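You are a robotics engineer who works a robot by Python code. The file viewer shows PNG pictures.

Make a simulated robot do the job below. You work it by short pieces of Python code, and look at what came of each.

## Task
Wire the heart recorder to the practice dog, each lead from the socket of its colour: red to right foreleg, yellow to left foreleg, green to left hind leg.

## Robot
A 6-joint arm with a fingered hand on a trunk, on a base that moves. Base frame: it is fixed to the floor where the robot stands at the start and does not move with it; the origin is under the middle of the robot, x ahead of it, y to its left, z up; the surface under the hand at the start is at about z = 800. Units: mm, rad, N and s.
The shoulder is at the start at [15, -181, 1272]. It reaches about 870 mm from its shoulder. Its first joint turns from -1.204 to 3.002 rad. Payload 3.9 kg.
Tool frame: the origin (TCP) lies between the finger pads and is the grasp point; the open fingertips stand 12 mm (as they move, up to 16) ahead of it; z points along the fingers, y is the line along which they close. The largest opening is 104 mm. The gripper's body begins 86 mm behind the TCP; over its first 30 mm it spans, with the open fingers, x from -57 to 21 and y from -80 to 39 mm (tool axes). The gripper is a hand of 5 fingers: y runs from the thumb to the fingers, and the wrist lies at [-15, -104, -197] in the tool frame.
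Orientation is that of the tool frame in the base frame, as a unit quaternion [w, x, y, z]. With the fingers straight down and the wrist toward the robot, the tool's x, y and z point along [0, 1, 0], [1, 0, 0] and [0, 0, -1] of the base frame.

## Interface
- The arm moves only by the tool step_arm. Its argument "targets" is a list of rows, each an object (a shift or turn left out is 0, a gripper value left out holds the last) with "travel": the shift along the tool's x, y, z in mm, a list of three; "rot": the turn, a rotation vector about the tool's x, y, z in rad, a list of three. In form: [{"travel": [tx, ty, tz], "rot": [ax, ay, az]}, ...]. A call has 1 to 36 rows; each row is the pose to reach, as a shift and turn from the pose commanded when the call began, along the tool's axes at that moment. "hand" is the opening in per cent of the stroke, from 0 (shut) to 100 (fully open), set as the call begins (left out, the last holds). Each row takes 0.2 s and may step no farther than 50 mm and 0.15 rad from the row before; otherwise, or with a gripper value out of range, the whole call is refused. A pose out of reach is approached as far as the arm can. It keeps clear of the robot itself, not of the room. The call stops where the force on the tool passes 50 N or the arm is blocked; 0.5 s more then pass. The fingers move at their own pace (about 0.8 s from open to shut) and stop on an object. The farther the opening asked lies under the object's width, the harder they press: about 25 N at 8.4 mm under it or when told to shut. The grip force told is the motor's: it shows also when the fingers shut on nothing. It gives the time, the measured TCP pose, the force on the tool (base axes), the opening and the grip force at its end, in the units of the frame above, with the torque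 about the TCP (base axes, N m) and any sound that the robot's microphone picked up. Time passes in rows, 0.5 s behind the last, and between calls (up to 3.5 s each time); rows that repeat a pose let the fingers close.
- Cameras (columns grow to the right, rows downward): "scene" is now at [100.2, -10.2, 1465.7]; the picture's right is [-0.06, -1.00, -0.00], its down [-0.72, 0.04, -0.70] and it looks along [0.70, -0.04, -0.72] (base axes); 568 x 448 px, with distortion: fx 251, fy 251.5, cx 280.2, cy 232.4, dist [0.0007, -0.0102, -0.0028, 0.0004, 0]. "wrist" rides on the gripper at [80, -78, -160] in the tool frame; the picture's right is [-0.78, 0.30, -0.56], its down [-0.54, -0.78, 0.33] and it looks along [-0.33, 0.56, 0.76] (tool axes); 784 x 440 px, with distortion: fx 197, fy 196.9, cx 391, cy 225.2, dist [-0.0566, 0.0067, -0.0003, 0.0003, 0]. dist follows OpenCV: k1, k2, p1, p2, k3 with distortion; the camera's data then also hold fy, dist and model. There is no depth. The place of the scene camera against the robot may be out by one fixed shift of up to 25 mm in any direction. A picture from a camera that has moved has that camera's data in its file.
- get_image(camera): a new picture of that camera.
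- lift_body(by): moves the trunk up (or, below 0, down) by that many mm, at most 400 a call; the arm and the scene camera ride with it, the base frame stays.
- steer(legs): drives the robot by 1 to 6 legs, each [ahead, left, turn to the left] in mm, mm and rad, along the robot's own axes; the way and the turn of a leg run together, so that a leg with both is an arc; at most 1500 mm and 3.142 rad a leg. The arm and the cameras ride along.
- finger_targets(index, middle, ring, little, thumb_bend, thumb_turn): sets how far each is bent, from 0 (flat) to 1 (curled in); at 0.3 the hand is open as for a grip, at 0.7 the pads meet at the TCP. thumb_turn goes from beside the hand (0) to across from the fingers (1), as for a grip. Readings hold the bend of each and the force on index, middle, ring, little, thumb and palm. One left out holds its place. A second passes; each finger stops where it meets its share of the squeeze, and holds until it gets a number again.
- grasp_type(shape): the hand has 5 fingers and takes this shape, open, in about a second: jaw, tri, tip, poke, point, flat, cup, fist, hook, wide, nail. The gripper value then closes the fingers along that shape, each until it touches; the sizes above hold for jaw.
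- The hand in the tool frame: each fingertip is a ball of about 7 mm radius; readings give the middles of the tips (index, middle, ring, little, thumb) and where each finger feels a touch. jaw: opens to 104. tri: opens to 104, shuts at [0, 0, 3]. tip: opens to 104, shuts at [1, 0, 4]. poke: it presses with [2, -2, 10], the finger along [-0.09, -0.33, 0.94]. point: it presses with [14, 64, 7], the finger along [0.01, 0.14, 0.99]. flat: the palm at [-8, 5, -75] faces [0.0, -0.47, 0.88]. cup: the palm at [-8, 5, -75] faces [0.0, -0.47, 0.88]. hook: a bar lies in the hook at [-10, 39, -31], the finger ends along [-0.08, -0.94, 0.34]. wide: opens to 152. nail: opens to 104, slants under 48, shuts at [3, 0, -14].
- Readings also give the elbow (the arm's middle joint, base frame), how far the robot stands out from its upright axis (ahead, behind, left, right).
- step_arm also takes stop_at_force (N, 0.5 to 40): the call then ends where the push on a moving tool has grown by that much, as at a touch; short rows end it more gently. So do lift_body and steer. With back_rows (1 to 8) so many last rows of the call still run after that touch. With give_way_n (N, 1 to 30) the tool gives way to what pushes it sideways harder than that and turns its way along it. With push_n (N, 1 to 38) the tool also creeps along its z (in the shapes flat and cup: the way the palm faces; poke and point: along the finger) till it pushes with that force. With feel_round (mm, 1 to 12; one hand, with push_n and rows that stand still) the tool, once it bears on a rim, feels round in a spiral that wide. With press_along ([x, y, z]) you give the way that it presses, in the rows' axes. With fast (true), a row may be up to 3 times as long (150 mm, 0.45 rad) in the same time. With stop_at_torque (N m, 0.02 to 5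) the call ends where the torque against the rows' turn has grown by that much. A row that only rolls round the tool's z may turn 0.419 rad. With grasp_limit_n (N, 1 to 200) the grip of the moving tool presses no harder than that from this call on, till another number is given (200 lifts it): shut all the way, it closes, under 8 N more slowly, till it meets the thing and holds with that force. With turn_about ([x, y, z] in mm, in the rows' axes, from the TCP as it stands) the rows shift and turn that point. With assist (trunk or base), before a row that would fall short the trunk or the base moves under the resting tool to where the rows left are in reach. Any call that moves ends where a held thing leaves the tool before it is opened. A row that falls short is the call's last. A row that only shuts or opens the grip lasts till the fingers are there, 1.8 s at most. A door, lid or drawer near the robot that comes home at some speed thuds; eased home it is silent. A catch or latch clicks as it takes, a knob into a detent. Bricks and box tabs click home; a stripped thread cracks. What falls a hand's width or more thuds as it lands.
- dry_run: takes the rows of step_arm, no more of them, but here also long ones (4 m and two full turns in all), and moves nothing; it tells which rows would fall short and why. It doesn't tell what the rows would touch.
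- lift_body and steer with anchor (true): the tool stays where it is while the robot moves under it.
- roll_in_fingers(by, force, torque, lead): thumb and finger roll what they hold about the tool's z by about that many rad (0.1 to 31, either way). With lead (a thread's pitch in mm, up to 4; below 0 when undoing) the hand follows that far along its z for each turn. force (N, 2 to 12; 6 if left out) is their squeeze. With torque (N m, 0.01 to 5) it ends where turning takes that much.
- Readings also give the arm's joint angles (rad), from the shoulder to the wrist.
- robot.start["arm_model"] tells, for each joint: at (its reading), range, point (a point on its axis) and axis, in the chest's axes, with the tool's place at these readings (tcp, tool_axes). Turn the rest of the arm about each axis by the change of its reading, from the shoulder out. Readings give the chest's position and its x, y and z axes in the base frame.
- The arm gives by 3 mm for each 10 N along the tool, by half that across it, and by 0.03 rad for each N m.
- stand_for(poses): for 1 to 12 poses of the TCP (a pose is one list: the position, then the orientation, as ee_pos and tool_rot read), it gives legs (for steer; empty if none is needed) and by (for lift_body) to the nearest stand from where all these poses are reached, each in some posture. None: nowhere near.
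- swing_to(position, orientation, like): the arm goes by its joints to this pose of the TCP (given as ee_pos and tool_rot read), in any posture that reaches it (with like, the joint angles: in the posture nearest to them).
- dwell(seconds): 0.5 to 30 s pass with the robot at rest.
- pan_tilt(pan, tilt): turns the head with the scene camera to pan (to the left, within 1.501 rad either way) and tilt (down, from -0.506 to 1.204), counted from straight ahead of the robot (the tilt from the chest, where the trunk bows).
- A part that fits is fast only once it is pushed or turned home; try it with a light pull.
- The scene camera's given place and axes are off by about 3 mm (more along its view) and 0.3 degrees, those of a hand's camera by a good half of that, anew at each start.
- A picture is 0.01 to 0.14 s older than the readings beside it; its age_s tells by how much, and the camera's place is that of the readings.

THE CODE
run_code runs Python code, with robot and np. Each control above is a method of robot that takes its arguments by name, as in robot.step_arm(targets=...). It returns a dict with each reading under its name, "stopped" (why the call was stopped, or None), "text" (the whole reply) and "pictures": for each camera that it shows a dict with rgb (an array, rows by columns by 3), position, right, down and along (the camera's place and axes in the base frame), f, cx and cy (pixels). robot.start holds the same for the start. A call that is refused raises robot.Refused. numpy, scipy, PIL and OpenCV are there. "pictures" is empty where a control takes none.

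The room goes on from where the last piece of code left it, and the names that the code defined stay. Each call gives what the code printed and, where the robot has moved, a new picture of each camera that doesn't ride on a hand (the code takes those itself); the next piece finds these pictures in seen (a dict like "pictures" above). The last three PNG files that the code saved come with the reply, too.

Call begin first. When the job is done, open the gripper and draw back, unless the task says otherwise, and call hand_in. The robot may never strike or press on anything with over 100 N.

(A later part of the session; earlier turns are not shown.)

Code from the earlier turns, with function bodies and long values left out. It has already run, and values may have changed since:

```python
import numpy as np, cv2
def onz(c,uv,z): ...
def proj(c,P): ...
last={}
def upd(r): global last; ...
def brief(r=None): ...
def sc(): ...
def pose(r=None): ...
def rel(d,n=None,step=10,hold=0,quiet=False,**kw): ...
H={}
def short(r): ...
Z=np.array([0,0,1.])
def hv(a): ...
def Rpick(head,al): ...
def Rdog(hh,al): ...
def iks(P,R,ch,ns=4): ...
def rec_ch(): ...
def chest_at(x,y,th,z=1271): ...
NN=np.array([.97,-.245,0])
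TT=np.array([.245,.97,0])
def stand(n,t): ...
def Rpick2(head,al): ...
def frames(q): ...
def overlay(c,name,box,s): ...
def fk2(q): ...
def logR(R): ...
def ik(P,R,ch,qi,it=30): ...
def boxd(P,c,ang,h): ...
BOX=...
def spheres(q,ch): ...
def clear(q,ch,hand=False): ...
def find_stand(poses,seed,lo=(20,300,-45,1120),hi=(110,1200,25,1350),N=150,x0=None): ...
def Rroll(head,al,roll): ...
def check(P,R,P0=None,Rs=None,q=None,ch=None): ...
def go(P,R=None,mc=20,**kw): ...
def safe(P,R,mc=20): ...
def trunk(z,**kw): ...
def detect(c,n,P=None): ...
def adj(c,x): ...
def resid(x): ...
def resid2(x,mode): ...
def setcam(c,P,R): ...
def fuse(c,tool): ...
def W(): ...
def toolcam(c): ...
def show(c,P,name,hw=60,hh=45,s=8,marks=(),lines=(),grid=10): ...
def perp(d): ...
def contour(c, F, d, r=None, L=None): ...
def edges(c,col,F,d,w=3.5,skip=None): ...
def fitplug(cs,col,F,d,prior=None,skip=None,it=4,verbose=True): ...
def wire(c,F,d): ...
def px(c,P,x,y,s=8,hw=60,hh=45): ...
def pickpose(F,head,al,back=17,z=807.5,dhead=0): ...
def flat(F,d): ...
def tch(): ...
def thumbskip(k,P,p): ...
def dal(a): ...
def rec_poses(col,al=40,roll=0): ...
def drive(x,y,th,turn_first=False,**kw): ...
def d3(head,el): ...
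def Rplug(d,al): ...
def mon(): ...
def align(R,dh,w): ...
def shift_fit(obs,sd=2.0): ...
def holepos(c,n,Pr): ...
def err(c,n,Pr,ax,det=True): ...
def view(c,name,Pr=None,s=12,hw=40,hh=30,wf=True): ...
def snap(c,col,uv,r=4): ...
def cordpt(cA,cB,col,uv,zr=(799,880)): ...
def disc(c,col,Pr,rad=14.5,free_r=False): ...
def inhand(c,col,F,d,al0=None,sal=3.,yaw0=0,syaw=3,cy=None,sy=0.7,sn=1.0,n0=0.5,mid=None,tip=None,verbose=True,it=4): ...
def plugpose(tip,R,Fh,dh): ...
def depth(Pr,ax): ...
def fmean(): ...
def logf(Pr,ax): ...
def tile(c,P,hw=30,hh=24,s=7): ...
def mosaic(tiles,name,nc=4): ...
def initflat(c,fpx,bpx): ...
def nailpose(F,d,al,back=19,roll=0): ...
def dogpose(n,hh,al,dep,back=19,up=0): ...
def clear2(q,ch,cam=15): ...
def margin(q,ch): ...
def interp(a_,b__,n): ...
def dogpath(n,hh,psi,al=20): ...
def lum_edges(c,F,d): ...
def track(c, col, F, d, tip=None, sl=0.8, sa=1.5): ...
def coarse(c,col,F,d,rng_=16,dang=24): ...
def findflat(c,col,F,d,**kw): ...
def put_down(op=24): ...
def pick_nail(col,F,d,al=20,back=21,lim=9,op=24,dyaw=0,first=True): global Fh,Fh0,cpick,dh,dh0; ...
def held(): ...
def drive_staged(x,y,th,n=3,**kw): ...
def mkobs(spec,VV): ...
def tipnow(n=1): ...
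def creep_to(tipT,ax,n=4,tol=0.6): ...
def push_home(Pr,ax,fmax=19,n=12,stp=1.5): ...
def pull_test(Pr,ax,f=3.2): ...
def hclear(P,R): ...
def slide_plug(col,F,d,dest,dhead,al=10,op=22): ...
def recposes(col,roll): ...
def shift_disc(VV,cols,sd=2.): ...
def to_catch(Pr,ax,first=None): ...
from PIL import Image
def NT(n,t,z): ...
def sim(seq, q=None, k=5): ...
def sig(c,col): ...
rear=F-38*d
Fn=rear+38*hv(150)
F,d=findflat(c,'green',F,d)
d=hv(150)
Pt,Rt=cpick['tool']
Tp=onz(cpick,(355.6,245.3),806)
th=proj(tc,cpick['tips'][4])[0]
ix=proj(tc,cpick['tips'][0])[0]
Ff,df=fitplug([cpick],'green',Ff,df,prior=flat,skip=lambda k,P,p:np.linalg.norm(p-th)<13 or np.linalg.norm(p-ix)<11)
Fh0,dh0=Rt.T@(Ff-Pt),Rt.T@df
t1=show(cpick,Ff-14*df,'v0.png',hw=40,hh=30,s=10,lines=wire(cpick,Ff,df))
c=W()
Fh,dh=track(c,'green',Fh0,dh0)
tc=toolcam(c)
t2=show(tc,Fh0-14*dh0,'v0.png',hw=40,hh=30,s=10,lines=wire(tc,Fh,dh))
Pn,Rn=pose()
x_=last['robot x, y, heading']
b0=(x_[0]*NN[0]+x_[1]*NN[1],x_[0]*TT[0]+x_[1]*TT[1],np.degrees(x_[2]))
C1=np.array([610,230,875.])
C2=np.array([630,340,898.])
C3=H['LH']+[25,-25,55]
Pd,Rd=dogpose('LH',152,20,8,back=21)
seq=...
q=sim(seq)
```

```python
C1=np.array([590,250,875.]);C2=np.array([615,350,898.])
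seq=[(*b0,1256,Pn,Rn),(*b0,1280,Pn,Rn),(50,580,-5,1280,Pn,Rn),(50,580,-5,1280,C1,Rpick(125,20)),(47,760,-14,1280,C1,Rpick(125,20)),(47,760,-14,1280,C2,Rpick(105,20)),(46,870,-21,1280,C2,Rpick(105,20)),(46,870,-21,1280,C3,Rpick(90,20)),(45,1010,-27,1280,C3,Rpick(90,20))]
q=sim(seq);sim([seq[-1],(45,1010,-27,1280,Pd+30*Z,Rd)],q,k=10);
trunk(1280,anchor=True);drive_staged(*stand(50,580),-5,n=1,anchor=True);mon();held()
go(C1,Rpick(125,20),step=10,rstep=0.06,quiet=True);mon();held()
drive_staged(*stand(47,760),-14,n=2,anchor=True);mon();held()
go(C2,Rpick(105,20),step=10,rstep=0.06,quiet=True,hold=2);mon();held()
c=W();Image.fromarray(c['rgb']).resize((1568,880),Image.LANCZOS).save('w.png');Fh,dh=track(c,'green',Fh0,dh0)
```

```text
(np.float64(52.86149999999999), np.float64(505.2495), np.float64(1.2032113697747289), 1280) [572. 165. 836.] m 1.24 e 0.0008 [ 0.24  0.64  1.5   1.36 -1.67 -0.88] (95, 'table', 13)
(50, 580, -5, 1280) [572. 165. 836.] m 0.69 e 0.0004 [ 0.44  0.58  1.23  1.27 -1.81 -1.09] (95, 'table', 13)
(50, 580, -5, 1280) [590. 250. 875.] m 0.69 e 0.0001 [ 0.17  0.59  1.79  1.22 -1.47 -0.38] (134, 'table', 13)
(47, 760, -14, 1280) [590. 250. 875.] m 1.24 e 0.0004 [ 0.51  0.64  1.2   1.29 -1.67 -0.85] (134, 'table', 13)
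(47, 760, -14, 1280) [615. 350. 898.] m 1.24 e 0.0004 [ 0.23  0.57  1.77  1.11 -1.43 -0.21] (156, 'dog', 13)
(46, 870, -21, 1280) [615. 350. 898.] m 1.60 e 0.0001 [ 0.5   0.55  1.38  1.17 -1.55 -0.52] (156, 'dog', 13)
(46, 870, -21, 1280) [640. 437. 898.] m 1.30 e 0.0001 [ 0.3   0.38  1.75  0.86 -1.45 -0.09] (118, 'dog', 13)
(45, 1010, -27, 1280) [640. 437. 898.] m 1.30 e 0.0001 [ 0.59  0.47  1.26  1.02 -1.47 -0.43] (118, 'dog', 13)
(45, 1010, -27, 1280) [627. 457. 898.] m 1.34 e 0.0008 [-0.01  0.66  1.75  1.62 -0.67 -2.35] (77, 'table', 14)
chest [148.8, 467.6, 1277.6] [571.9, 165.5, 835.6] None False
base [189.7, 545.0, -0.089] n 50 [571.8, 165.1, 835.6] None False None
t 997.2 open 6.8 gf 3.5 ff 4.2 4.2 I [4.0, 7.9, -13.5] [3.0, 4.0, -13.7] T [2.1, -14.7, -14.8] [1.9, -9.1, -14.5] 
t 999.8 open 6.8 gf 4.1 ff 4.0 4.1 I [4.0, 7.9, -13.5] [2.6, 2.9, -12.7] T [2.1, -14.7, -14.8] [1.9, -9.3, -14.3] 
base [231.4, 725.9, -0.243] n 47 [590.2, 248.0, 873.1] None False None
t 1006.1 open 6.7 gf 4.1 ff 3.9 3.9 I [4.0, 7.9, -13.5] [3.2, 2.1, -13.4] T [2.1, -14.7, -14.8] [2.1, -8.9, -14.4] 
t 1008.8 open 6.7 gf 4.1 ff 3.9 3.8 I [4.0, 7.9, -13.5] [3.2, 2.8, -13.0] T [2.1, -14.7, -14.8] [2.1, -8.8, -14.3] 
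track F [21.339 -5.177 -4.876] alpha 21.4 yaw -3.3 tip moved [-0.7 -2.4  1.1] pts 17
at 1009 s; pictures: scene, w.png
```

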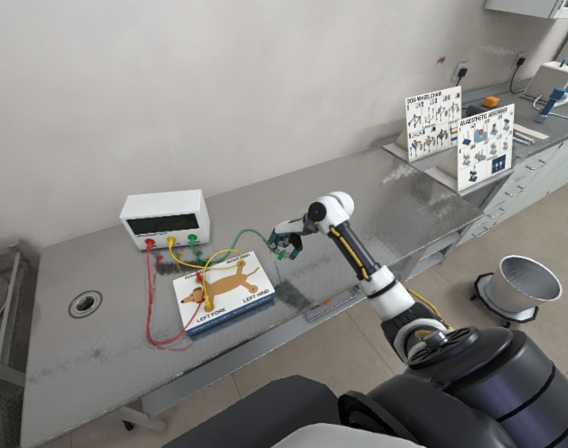

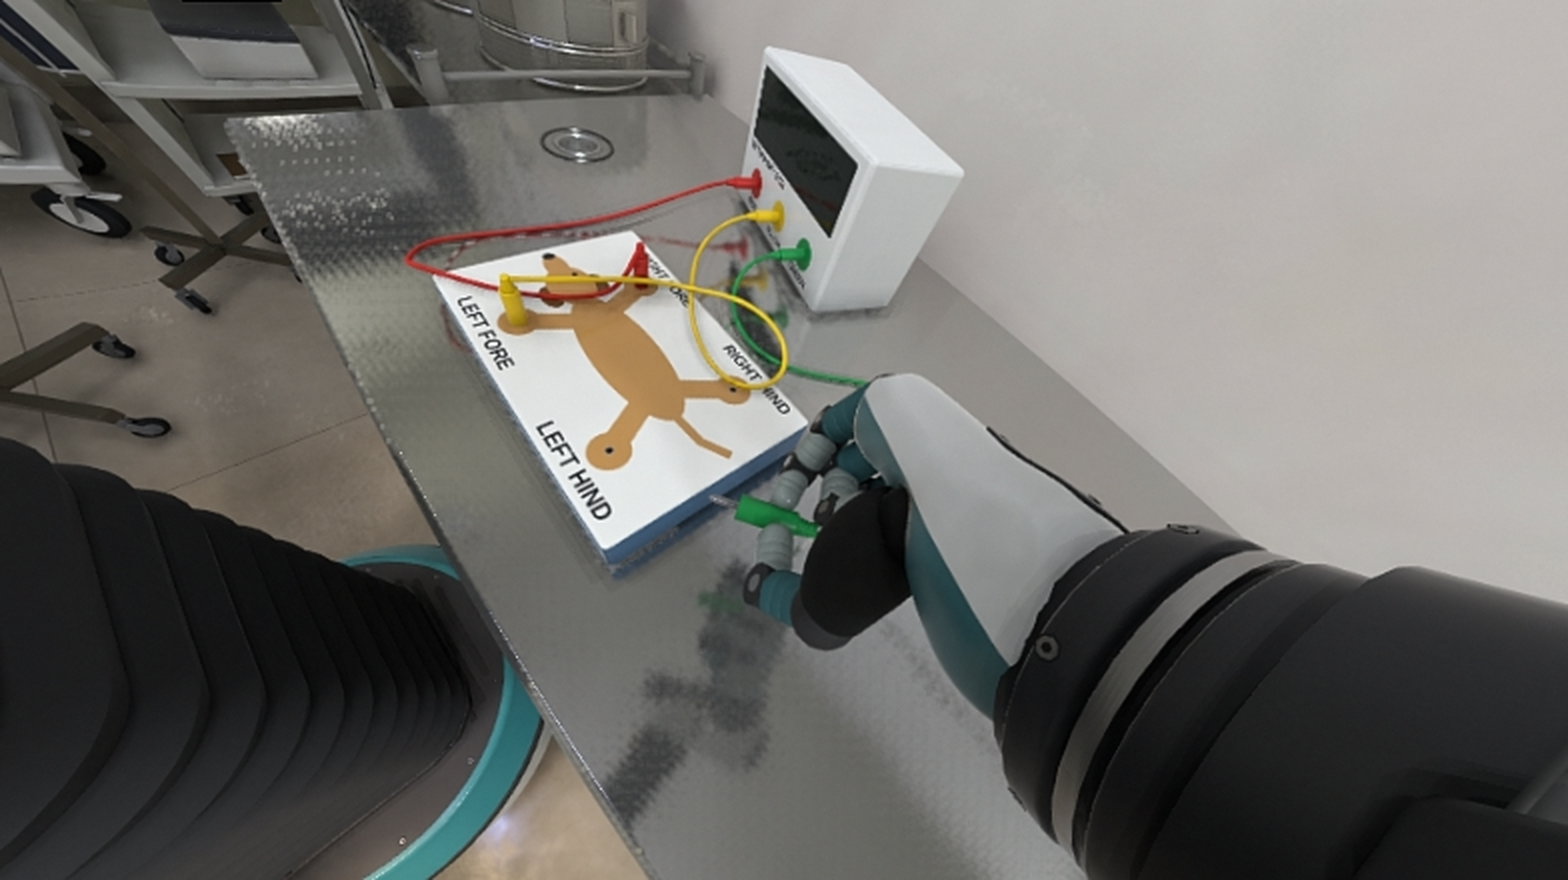

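```python
drive_staged(*stand(46,870),-21,n=1,anchor=True);mon();held()
go(C3,Rpick(90,20),step=10,rstep=0.06,quiet=True);mon();held()
drive_staged(*stand(45,1010),-27,n=2,anchor=True);mon();held()
go(C3,Rpick(88,20),step=10,rstep=0.06,quiet=True,hold=2)
cC=W();Fh,dh=track(cC,'green',Fh0,dh0)
Rd=align(Rdog(152,20),dh,-Z);Pd=plugpose(H['LH']+24*Z,Rd,Fh,dh);print(Pd,hclear(plugpose(H['LH']-14*Z,Rd,Fh,dh),Rd))
path=interp(pose(),(Pd,Rd),4);VV=[cC]
for P_,R_ in path[1:]:
    go(P_,R_,step=10,rstep=0.06,quiet=True,hold=2);mon();held();VV.append(W())
FF=[track(v,'green',Fh0,dh0) for v in VV]
T_=[]
for v,(f_,d_) in list(zip(VV,FF))[1:]:
    tc=toolcam(v);T_.append(show(tc,Fh0-14*dh0,'v0.png',hw=40,hh=30,s=10,lines=wire(tc,f_,d_)))
mosaic(T_,'v0.png',2);mosaic([v['rgb'] for v in VV[1:]],'w.png',2)
```

```text
base [258.1, 830.9, -0.365] n 47 [617.1, 351.6, 898.4] None False None
t 1012.8 open 6.7 gf 3.5 ff 3.9 3.8 I [4.0, 7.9, -13.5] [3.5, 3.4, -13.4] T [2.1, -14.7, -14.8] [1.7, -8.6, -14.0] 
t 1015.0 open 6.7 gf 4.2 ff 3.9 3.8 I [4.0, 7.9, -13.5] [3.3, 3.0, -13.7] T [2.1, -14.7, -14.8] [2.0, -8.7, -14.3] 
base [289.1, 972.4, -0.475] n 42 [638.9, 435.7, 899.1] None False None
t 1020.3 open 6.7 gf 3.7 ff 3.8 3.8 I [4.0, 7.9, -13.5] [2.7, 3.0, -12.6] T [2.1, -14.7, -14.8] [1.8, -9.3, -13.8] 
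track F [21.133 -5.524 -4.787] alpha 21.6 yaw -3.9 tip moved [-0.9 -2.9  1.2] pts 17
[627.422 459.926 899.235] {'table': (56, 1), 'rec': (241, 0), 'dog': (9, 10), 'pRF': (117, 2), 'pR': (341, 1), 'pY': (284, 0), 'pLF': (54, 5), 'pG': (234, 0)}
t 1023.0 open 6.3 gf 3.8 ff 3.3 3.1 I [4.0, 7.9, -13.5] [3.3, 2.6, -11.8] T [2.7, -15.0, -14.3] [2.8, -8.8, -13.6] 
t 1025.1 open 6.4 gf 4.4 ff 3.7 3.6 I [4.0, 7.9, -13.5] [3.2, 2.2, -11.9] T [2.6, -15.0, -15.5] [3.3, -8.8, -13.2] 
t 1027.2 open 6.4 gf 3.9 ff 4.4 4.6 I [3.9, 7.1, -12.9] [4.7, 2.7, -13.7] T [2.7, -15.9, -14.9] [2.4, -8.3, -12.4] 
t 1029.3 open 6.4 gf 3.9 ff 4.5 4.5 I [3.9, 7.1, -12.9] [3.9, 1.8, -13.1] T [2.7, -15.9, -14.9] [3.0, -9.3, -13.0] 
track F [21.133 -5.524 -4.787] alpha 21.6 yaw -3.9 tip moved [-0.9 -2.9  1.2] pts 17
track F [21.674 -4.52  -5.064] alpha 20.4 yaw -1.2 tip moved [-0.2 -1.3  0.7] pts 17
track F [21.119 -4.975 -5.079] alpha 20.9 yaw -2.4 tip moved [-0.8 -2.   0.8] pts 16
track F [21.046 -5.393 -4.916] alpha 20.9 yaw -2.6 tip moved [-0.9 -2.5  0.9] pts 13
track F [20.897 -5.355 -4.935] alpha 20.7 yaw -1.7 tip moved [-1.  -2.2  0.9] pts 10
at 1029 s; pictures: scene, v0.png, w.png
```

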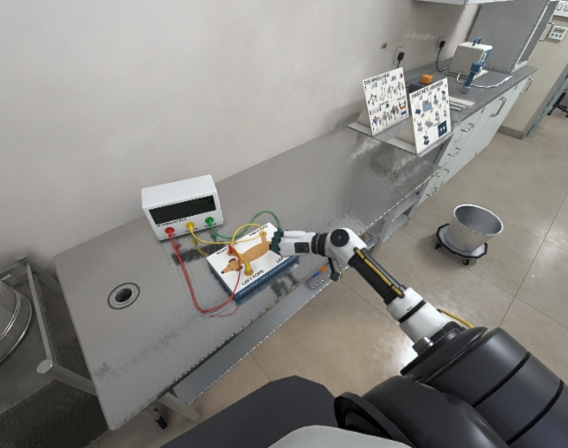

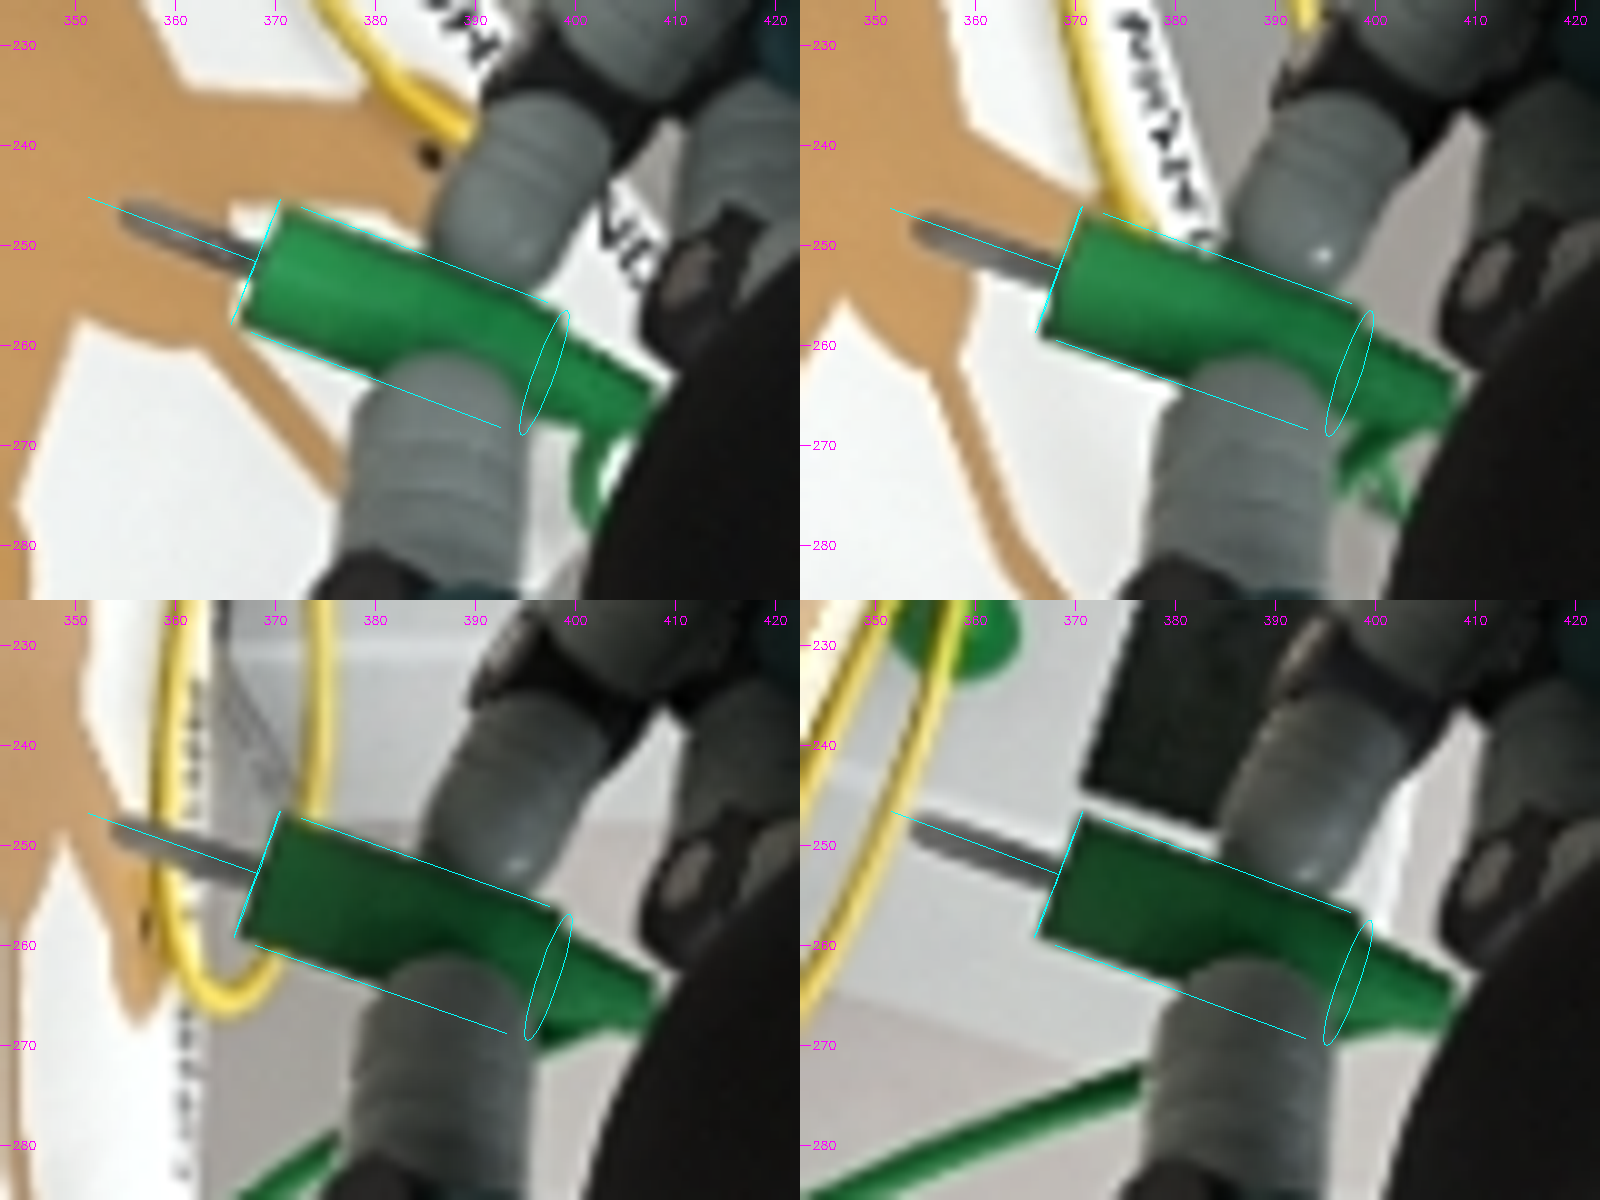

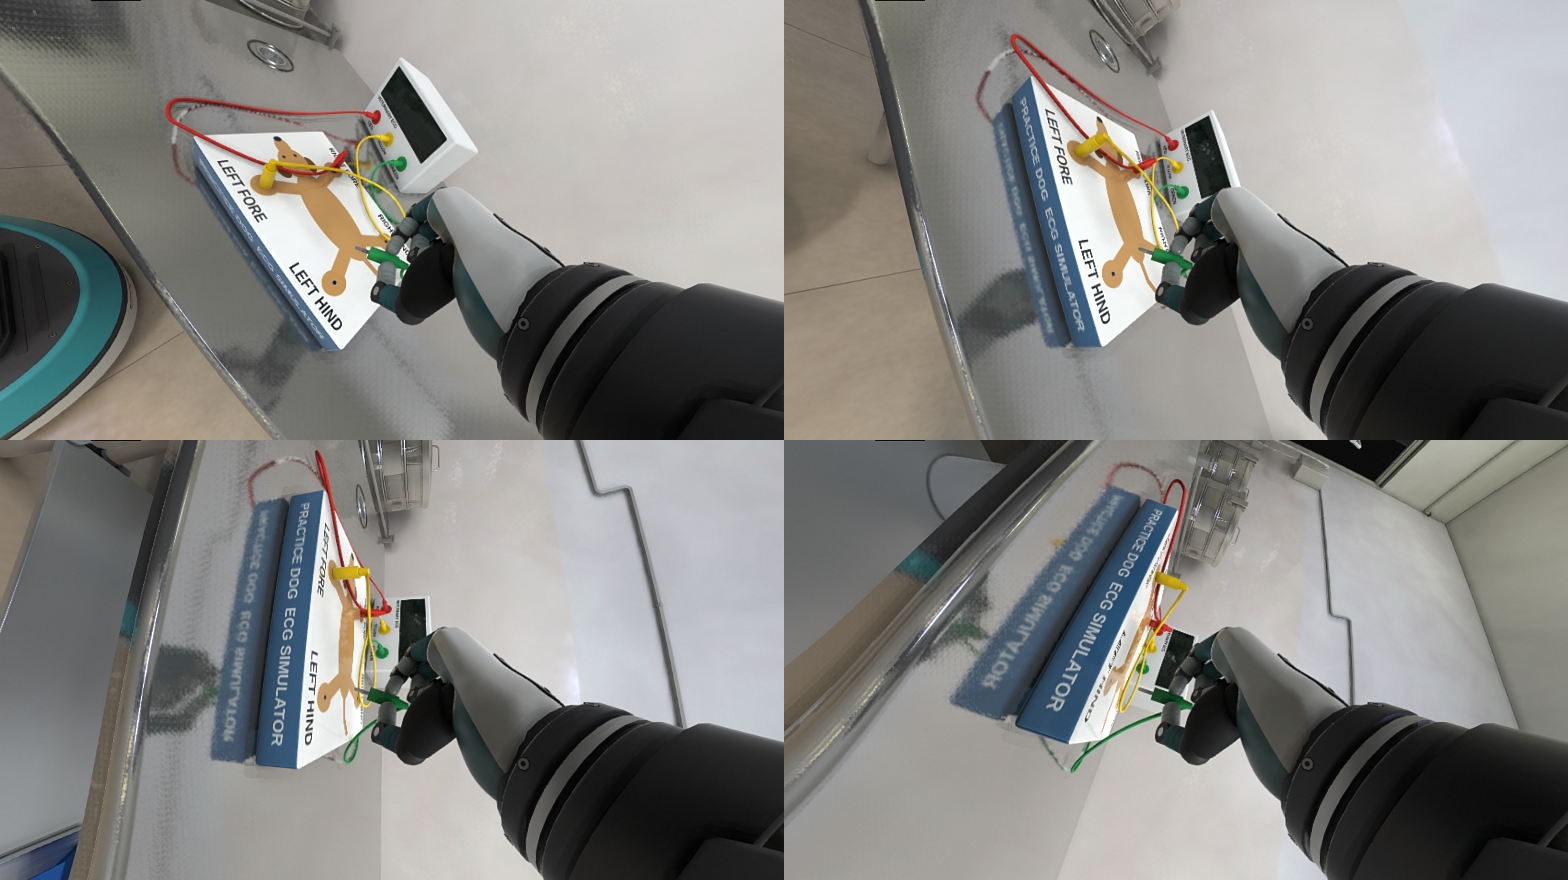

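```python
Fh,dh=FF[3];Fh=Fh+np.array([0.1,-0.25,0.1])
obs=mkobs({0:'LH',1:'LH',2:'LH',3:'LH'},VV);sh=shift_fit(obs);Hd=H['LH']+sh;print(Hd)
Rd=align(Rdog(152,20),dh,-Z)
go(plugpose(Hd+12*Z,Rd,Fh,dh),Rd,step=4,rstep=0.03,quiet=True,hold=3,stop_at_force=3)
c=creep_to(Hd+4*Z,-Z,n=5);mon();print(pose()[1]@dh)
T_=[show(VV[i],Hd,'v0.png',hw=20,hh=15,s=13,marks=[Hd]) for i in range(5)]
Pt,Rt=c['tool'];T_.append(show(c,Hd+5*Z,'v0.png',hw=20,hh=15,s=13,marks=[Hd],lines=wire(c,Pt+Rt@Fh,Rt@dh)));mosaic(T_,'v0.png',3)
```

```text
shift [-0.933 -1.015  0.273] res [ 0.2 -0.1 -0.2 -0.  -0.1 -0.1  0.1  0. ]
[613.666 460.882 843.295]
residual [0.5 0.1 0.2]
t 1035.3 open 7.2 gf 3.7 ff 3.8 3.9 I [3.9, 7.1, -12.9] [2.8, 1.3, -13.5] T [2.7, -15.9, -14.9] [1.9, -9.2, -13.1] 
[ 0.007  0.003 -1.   ]
at 1035 s; pictures: scene, v0.png
```

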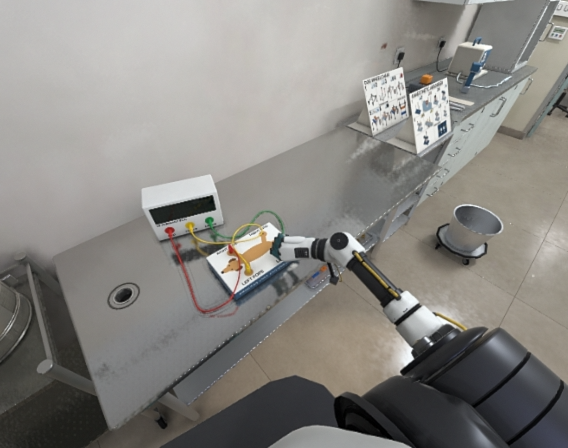

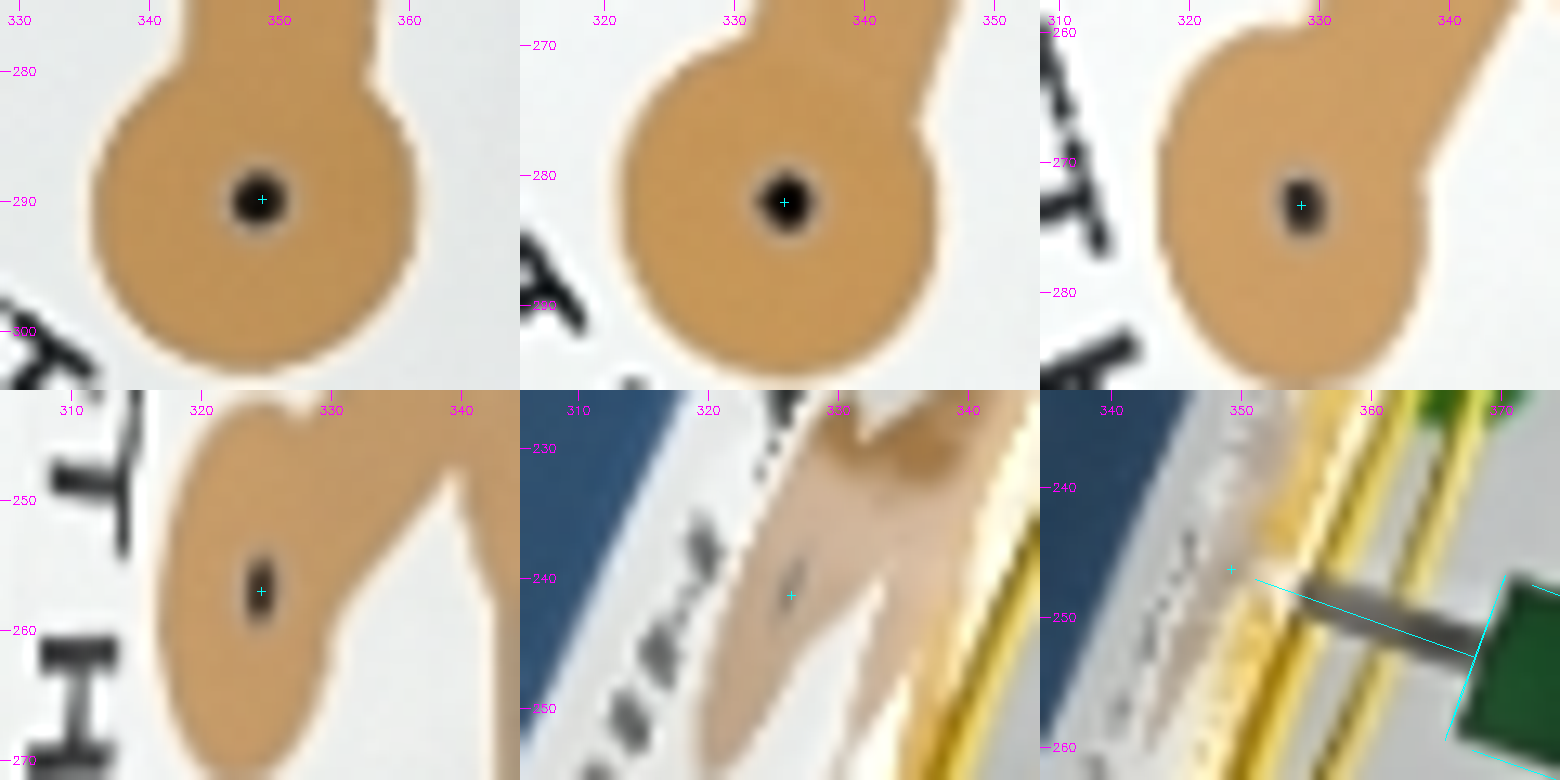

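```python
rel(-11*Z,step=0.6,stop_at_force=2,quiet=True);logf(Hd,-Z);mon()
t,c=tipnow();print((Hd-t).round(2))
Pt,Rt=c['tool'];show(c,Hd+12*Z,'v1.png',hw=40,hh=30,s=12,marks=[Hd],lines=wire(c,Pt+Rt@Fh,Rt@dh));
```

```text
t 1038.3 stop: stopped in row 12: the force on the tool changed by as much as was asked; the commanded pose now lies on the row's line, as far along as the tool got pos [626.6, 459.6, 873.3] x [-0.289  0.21  -0.934] z [ 0.836 -0.42  -0.354] F [0.0, 0.2, 0.6] T [-0.03, 0.03, 0.01] open 6.5 gf 5.4 ff [5.0, 0.0, 0.0, 0.0, 5.0, 0.0] q [0.01, 0.627, 0.0, 1.672, 1.691, -0.695, -2.429]
    ['touch: [[2.7, 3.1, -13.5], -, -, -, [2.8, -8.3, -12.9]]', "joints allow a turn about the tool's z of: [0.873, -1.396]", "stopped in row 12: the force on the tool changed by as much as was asked; the commanded pose now lies on the row's line, as far along as the tool got"]
depth 2.3 Fax 0.6 Flat [0.  0.2 0. ] T [-0.03, 0.03, 0.01] ff [5.0, 0.0, 0.0, 0.0, 5.0, 0.0] gf 5.4 open 6.5  stopped in row 12: the force on the tool
t 1038.3 open 6.5 gf 5.4 ff 5.0 5.0 I [3.9, 7.1, -12.9] [2.7, 3.1, -13.5] T [2.6, -14.1, -14.8] [2.8, -8.3, -12.9] stopped in row 12: the force on the tool changed by as much as was asked; the commanded pose now lies on the row's line, as far along as the tool got
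[ 0.62 -0.79  2.16]
at 1038 s; pictures: scene, v1.png
```

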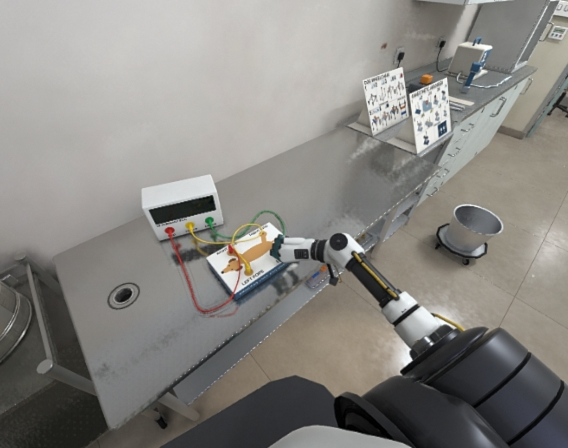

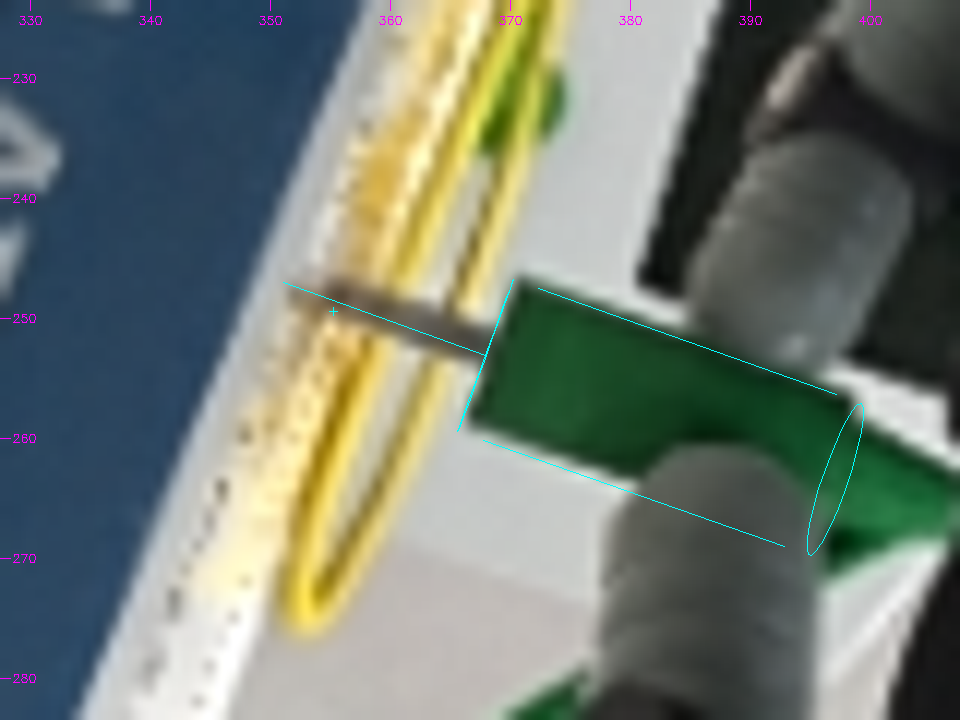

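```python
hh_=hv(152)
def probe(shift,lift=3.0,n=17):
    rel(lift*Z,n=2,hold=1,quiet=True);rel(shift,n=2,hold=3,quiet=True)
    t,c=tipnow();e=t-Hd;print('before: toward cam %.1f  side %.1f  up %.1f'%(e@hh_,e@hv(62),e[2]))
    rel(-0.5*n*Z,step=0.5,stop_at_force=2,quiet=True) if False else upd(robot.step_arm(targets=[{'travel':(pose()[1].T@[0,0,-0.5*i]).tolist()} for i in range(1,n+1)],stop_at_force=2))
    logf(Hd,-Z);t,c=tipnow();e=t-Hd;print('after: toward cam %.1f  side %.1f  up %.1f'%(e@hh_,e@hv(62),e[2]))
    Pt,Rt=c['tool'];return show(c,Hd+12*Z,'v1.png',hw=40,hh=30,s=12,marks=[Hd],lines=wire(c,Pt+Rt@Fh,Rt@dh))
probe(-1.2*hh_-0.2*hv(62));mon()
```

```text
before: toward cam -1.2  side -0.2  up 2.0
depth 0.3 Fax 0.7 Flat [0.4 0.3 0. ] T [-0.01, 0.0, -0.02] ff [5.3, 0.1, 0.1, 0.0, 5.2, 0.1] gf 5.1 open 6.7  stopped in row 7: the force on the tool 
after: toward cam -0.8  side -0.5  up -1.5
t 1042.0 open 6.7 gf 5.1 ff 5.3 5.2 I [3.9, 7.1, -12.9] [4.5, 2.6, -12.6] T [2.4, -14.3, -14.4] [4.5, -9.0, -12.3] stopped in row 7: the force on the tool changed by as much as was asked; the commanded pose now lies on the row's line, as far along as the tool got
at 1042 s; pictures: scene, v1.png
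```

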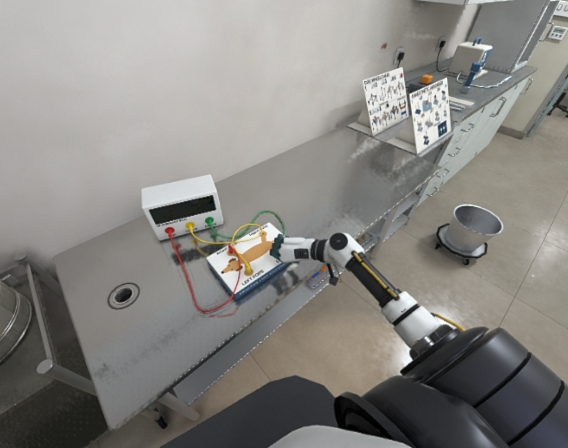

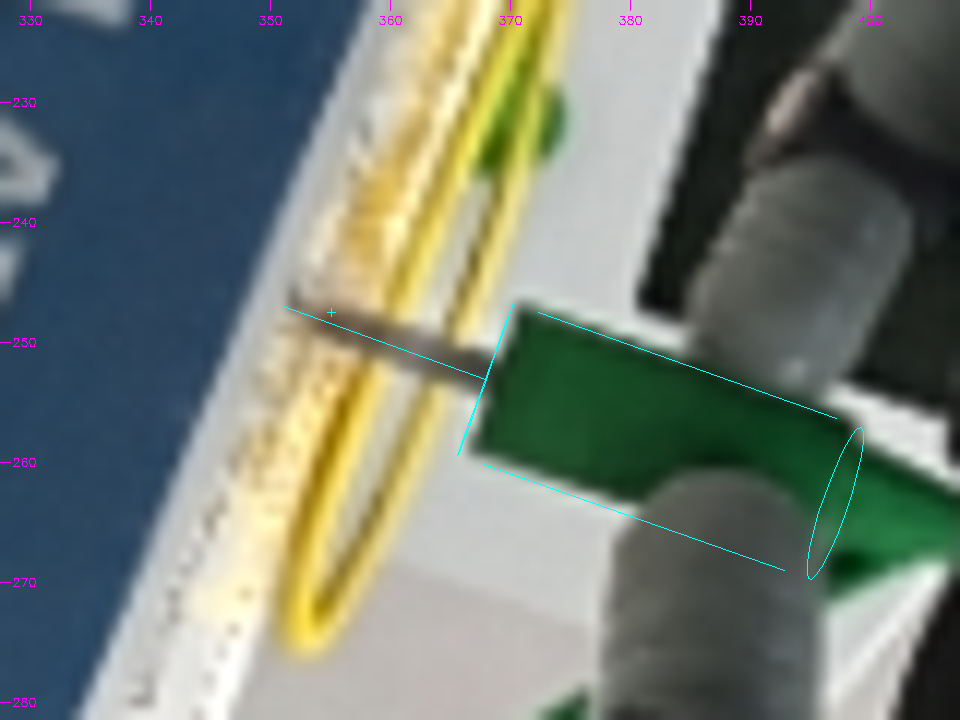

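```python
def probe_at(a,b,lift=3.0,n=17):
    rel(lift*Z,n=2,hold=1,quiet=True)
    for i in range(3):
        t,c=tipnow();e=Hd+a*hh_+b*hv(62)-t;e[2]=0
        if np.linalg.norm(e)<0.5: break
        rel(e*(1 if i==0 else 0.7),n=2,hold=3,quiet=True)
    t,c=tipnow();e=t-Hd;print('before: toward cam %.1f  side %.1f  up %.1f'%(e@hh_,e@hv(62),e[2]))
    upd(robot.step_arm(targets=[{'travel':(pose()[1].T@[0,0,-0.5*i]).tolist()} for i in range(1,n+1)],stop_at_force=2))
    logf(Hd,-Z);t,c=tipnow();e=t-Hd;print('after: toward cam %.1f  side %.1f  up %.1f'%(e@hh_,e@hv(62),e[2]))
    Pt,Rt=c['tool'];return show(c,Hd+12*Z,'v1.png',hw=40,hh=30,s=12,marks=[Hd],lines=wire(c,Pt+Rt@Fh,Rt@dh))
probe_at(2.2,0.3);mon()
```

```text
before: toward cam 2.3  side 0.1  up 2.6
depth 4.7 Fax -0.7 Flat [-0.8  0.7  0. ] T [-0.01, -0.01, -0.01] ff [4.7, 0.0, 0.0, 0.0, 4.8, 0.0] gf 4.9 open 6.6  stopped in row 17: the force on the tool
after: toward cam 3.5  side -0.3  up -5.0
t 1048.9 open 6.6 gf 4.9 ff 4.7 4.8 I [3.6, 7.4, -13.3] [2.2, 3.3, -11.5] T [2.4, -14.7, -14.6] [3.3, -8.9, -12.3] stopped in row 17: the force on the tool changed by as much as was asked; the commanded pose now lies on the row's line, as far along as the tool got
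at 1049 s; pictures: scene, v1.png
```

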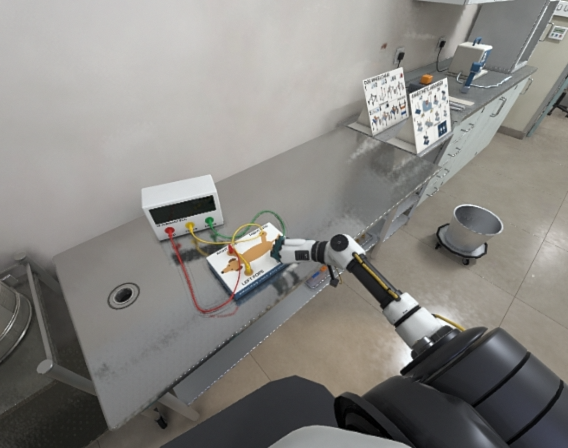

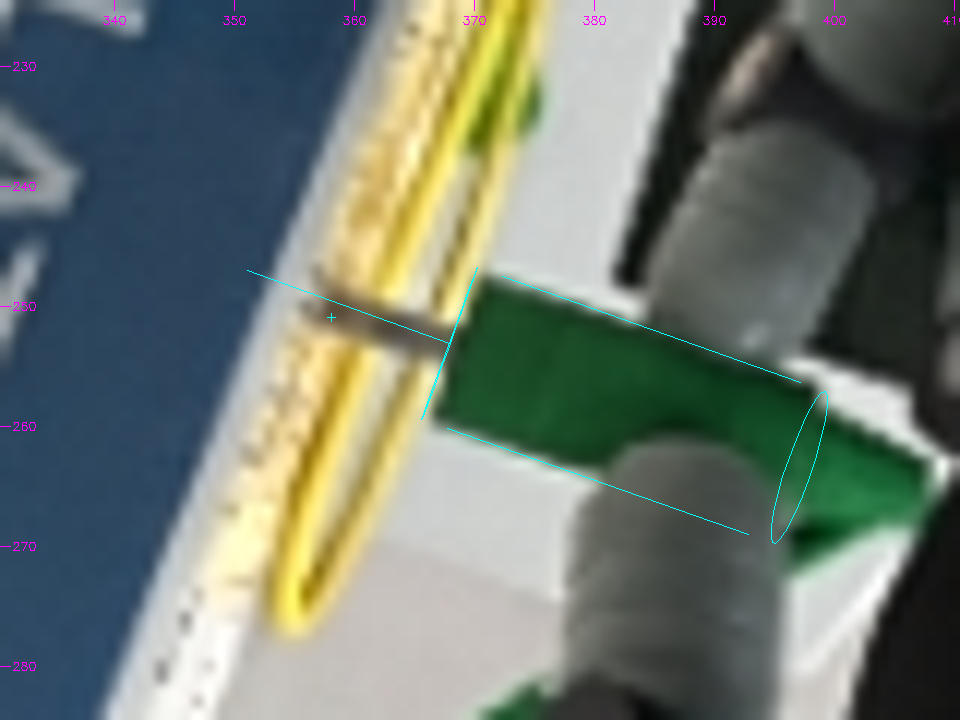

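```python
to_catch(Hd,-Z);mon()
t,c=tipnow();e=t-Hd;print('toward cam %.1f  side %.1f  up %.1f'%(e@hh_,e@hv(62),e[2]))
Pt,Rt=c['tool'];show(c,Hd+12*Z,'v1.png',hw=40,hh=30,s=12,marks=[Hd],lines=wire(c,Pt+Rt@Fh,Rt@dh));
```

```text
depth 5.3 Fax 2.6 Flat [-0.  -0.2  0. ] T [-0.01, 0.05, 0.02] ff [9.4, 0.0, 0.0, 0.0, 9.6, 0.1] gf 9.2 open 4.9  
depth 5.3 Fax 3.6 Flat [0.  0.2 0. ] T [-0.02, 0.03, 0.01] ff [9.6, 0.0, 0.0, 0.1, 9.8, 0.0] gf 8.4 open 4.5  
depth 5.8 Fax 3.1 Flat [ 0.  -0.6  0. ] T [-0.01, 0.05, 0.03] ff [9.2, 0.1, 0.0, 0.0, 10.5, 0.0] gf 8.9 open 4.4  
depth 7.1 Fax 3.8 Flat [ 0.3 -0.8  0. ] T [-0.02, 0.02, 0.0] ff [8.9, 0.0, 0.0, 0.1, 9.7, 0.1] gf 9.0 open 4.4  
depth 8.7 Fax 4.5 Flat [-0.2 -0.5  0. ] T [-0.02, 0.04, 0.01] ff [8.7, 0.0, 0.0, 0.0, 9.6, 0.0] gf 9.0 open 4.4  
depth 9.2 Fax 5.3 Flat [-0.5 -0.8  0. ] T [-0.01, 0.06, 0.02] ff [8.5, 0.0, 0.0, 0.0, 10.3, 0.1] gf 8.8 open 4.4  
t 1056.4 open 4.4 gf 8.8 ff 8.5 10.3 I [4.8, 8.1, -13.6] [5.6, 3.0, -10.3] T [4.8, -13.5, -14.2] [6.0, -9.1, -10.2] 
toward cam 2.9  side -0.6  up -9.0
at 1056 s; pictures: scene, v1.png
```

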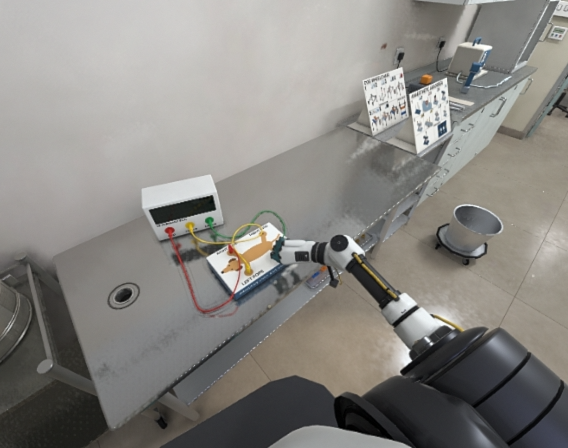

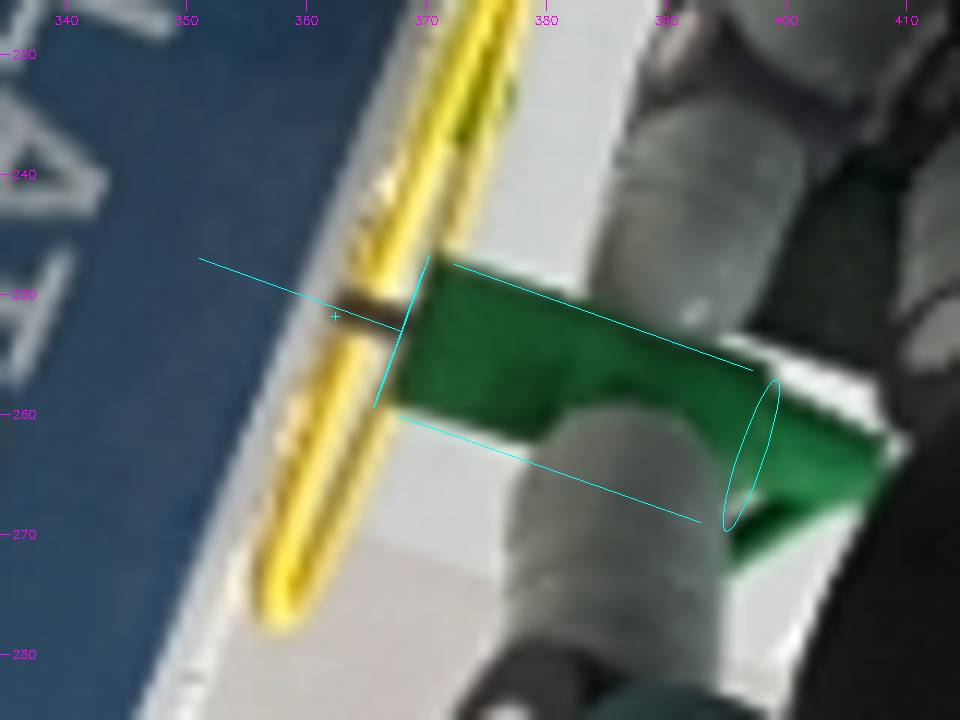

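```python
upd(robot.step_arm(targets=[{}]*5,hand=0,grasp_limit_n=20));mon();held()
ok=push_home(Hd,-Z);mon()
c=W();show(c,Hd+14*Z,'v1.png',hw=40,hh=30,s=12,marks=[Hd]);
```

```text
t 1057.5 open 4.5 gf 20.6 ff 17.1 19.5 I [3.3, 7.1, -13.3] [3.2, 3.1, -10.1] T [4.8, -13.5, -14.2] [6.4, -9.4, -10.3] 
depth 10.4 Fax 7.2 Flat [-1.3 -3.   0. ] T [-0.05, 0.09, 0.07] ff [17.4, 0.0, 0.1, 0.1, 19.8, 0.0] gf 20.0 open 4.5  
depth 12.1 Fax 9.2 Flat [-1.2 -3.9  0. ] T [-0.07, 0.17, 0.04] ff [17.8, 0.1, 0.1, 0.0, 20.2, 0.0] gf 20.7 open 4.1  
depth 12.9 Fax 9.9 Flat [-0.8 -2.8  0. ] T [0.02, 0.15, 0.04] ff [18.0, 0.0, 0.0, 0.1, 19.0, 0.1] gf 20.3 open 4.1  
depth 14.6 Fax 7.7 Flat [-0.4 -2.1  0. ] T [-0.02, 0.1, 0.05] ff [18.2, 0.1, 0.0, 0.1, 18.7, 0.1] gf 20.3 open 4.0  
depth 15.0 Fax 7.7 Flat [-1.7 -2.8  0. ] T [-0.05, 0.11, 0.05] ff [18.1, 0.1, 0.0, 0.1, 19.9, 0.1] gf 20.2 open 4.0 snap 
depth 15.6 Fax 12.4 Flat [-1.3 -2.9  0. ] T [-0.05, 0.2, 0.04] ff [18.6, 0.0, 0.1, 0.0, 19.8, 0.0] gf 20.4 open 4.1  
snapped True [3.3, 7.1, -13.3] [3.1, -13.2, -14.8]
t 1064.7 open 4.1 gf 20.4 ff 18.6 19.8 I [3.3, 7.1, -13.3] [3.6, 3.1, -10.0] T [3.1, -13.2, -14.8] [6.5, -9.4, -10.4]
at 1065 s; pictures: scene, v1.png
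```

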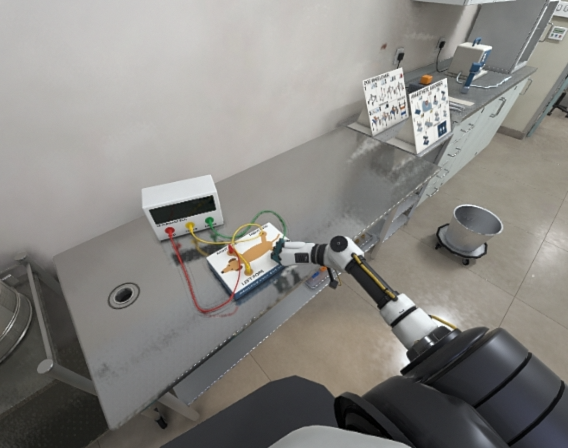

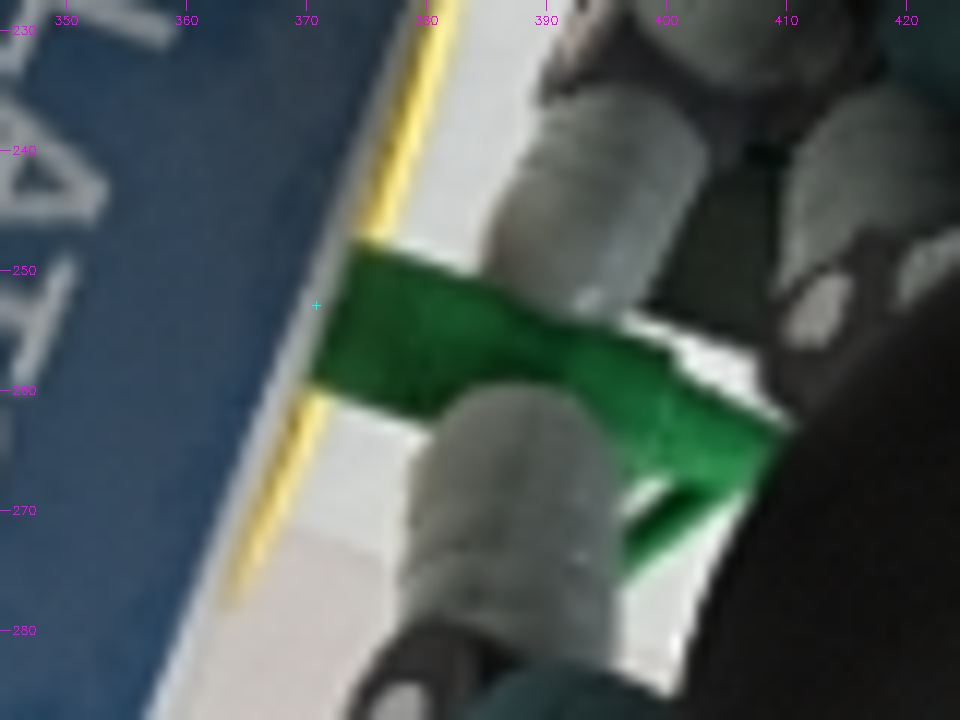

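```python
pull_test(Hd,-Z)
upd(robot.step_arm(targets=[{}]*6,hand=34));mon()
Pt,Rt=pose();rel(-35*Rt[:,2]+6*Z,step=6,stop_at_force=4,quiet=True,hold=1)
cL=W();Image.fromarray(cL['rgb']).resize((1568,880),Image.LANCZOS).save('w.png')
rel([0,0,50],step=10,quiet=True,stop_at_force=4)
BOX['pLH']=(Hd+19*Z,0,np.array([7,7,21]));H['LH']=Hd.copy()
for P_,R_ in interp(pose(),(np.array([660,390,965.]),Rpick(75,20)),3)[1:]: go(P_,R_,quiet=True)
c=W();Image.fromarray(c['rgb']).resize((1568,880),Image.LANCZOS).save('w2.png');brief()
```

```text
depth 13.8 Fax -6.4 Flat [ 1.  -3.1  0. ] T [-0.12, -0.09, 0.04] ff [18.9, 0.0, 0.1, 0.1, 19.7, 0.1] gf 19.8 open 3.3  
t 1075.7 open 35.9 gf 0.1 ff 0.1 0.0 I [2.5, 25.0, -13.7] None T [2.2, -25.9, -14.9] None 
t 1087.0 stop: None pos [661.6, 391.8, 966.9] x [0.241 0.906 0.349] z [ 0.088  0.338 -0.937] F [-0.4, 0.1, 0.8] T [-0.01, -0.01, 0.02] open 35.9 gf 0.1 ff [0.0, 0.0, 0.1, 0.1, 0.0, 0.0] q [0.71, 0.489, 0.0, 1.286, 0.902, -1.471, -0.154]
    ["joints allow a turn about the tool's z of: [2.094, -0.698]"]
at 1087 s; pictures: scene, w.png, w2.png
```

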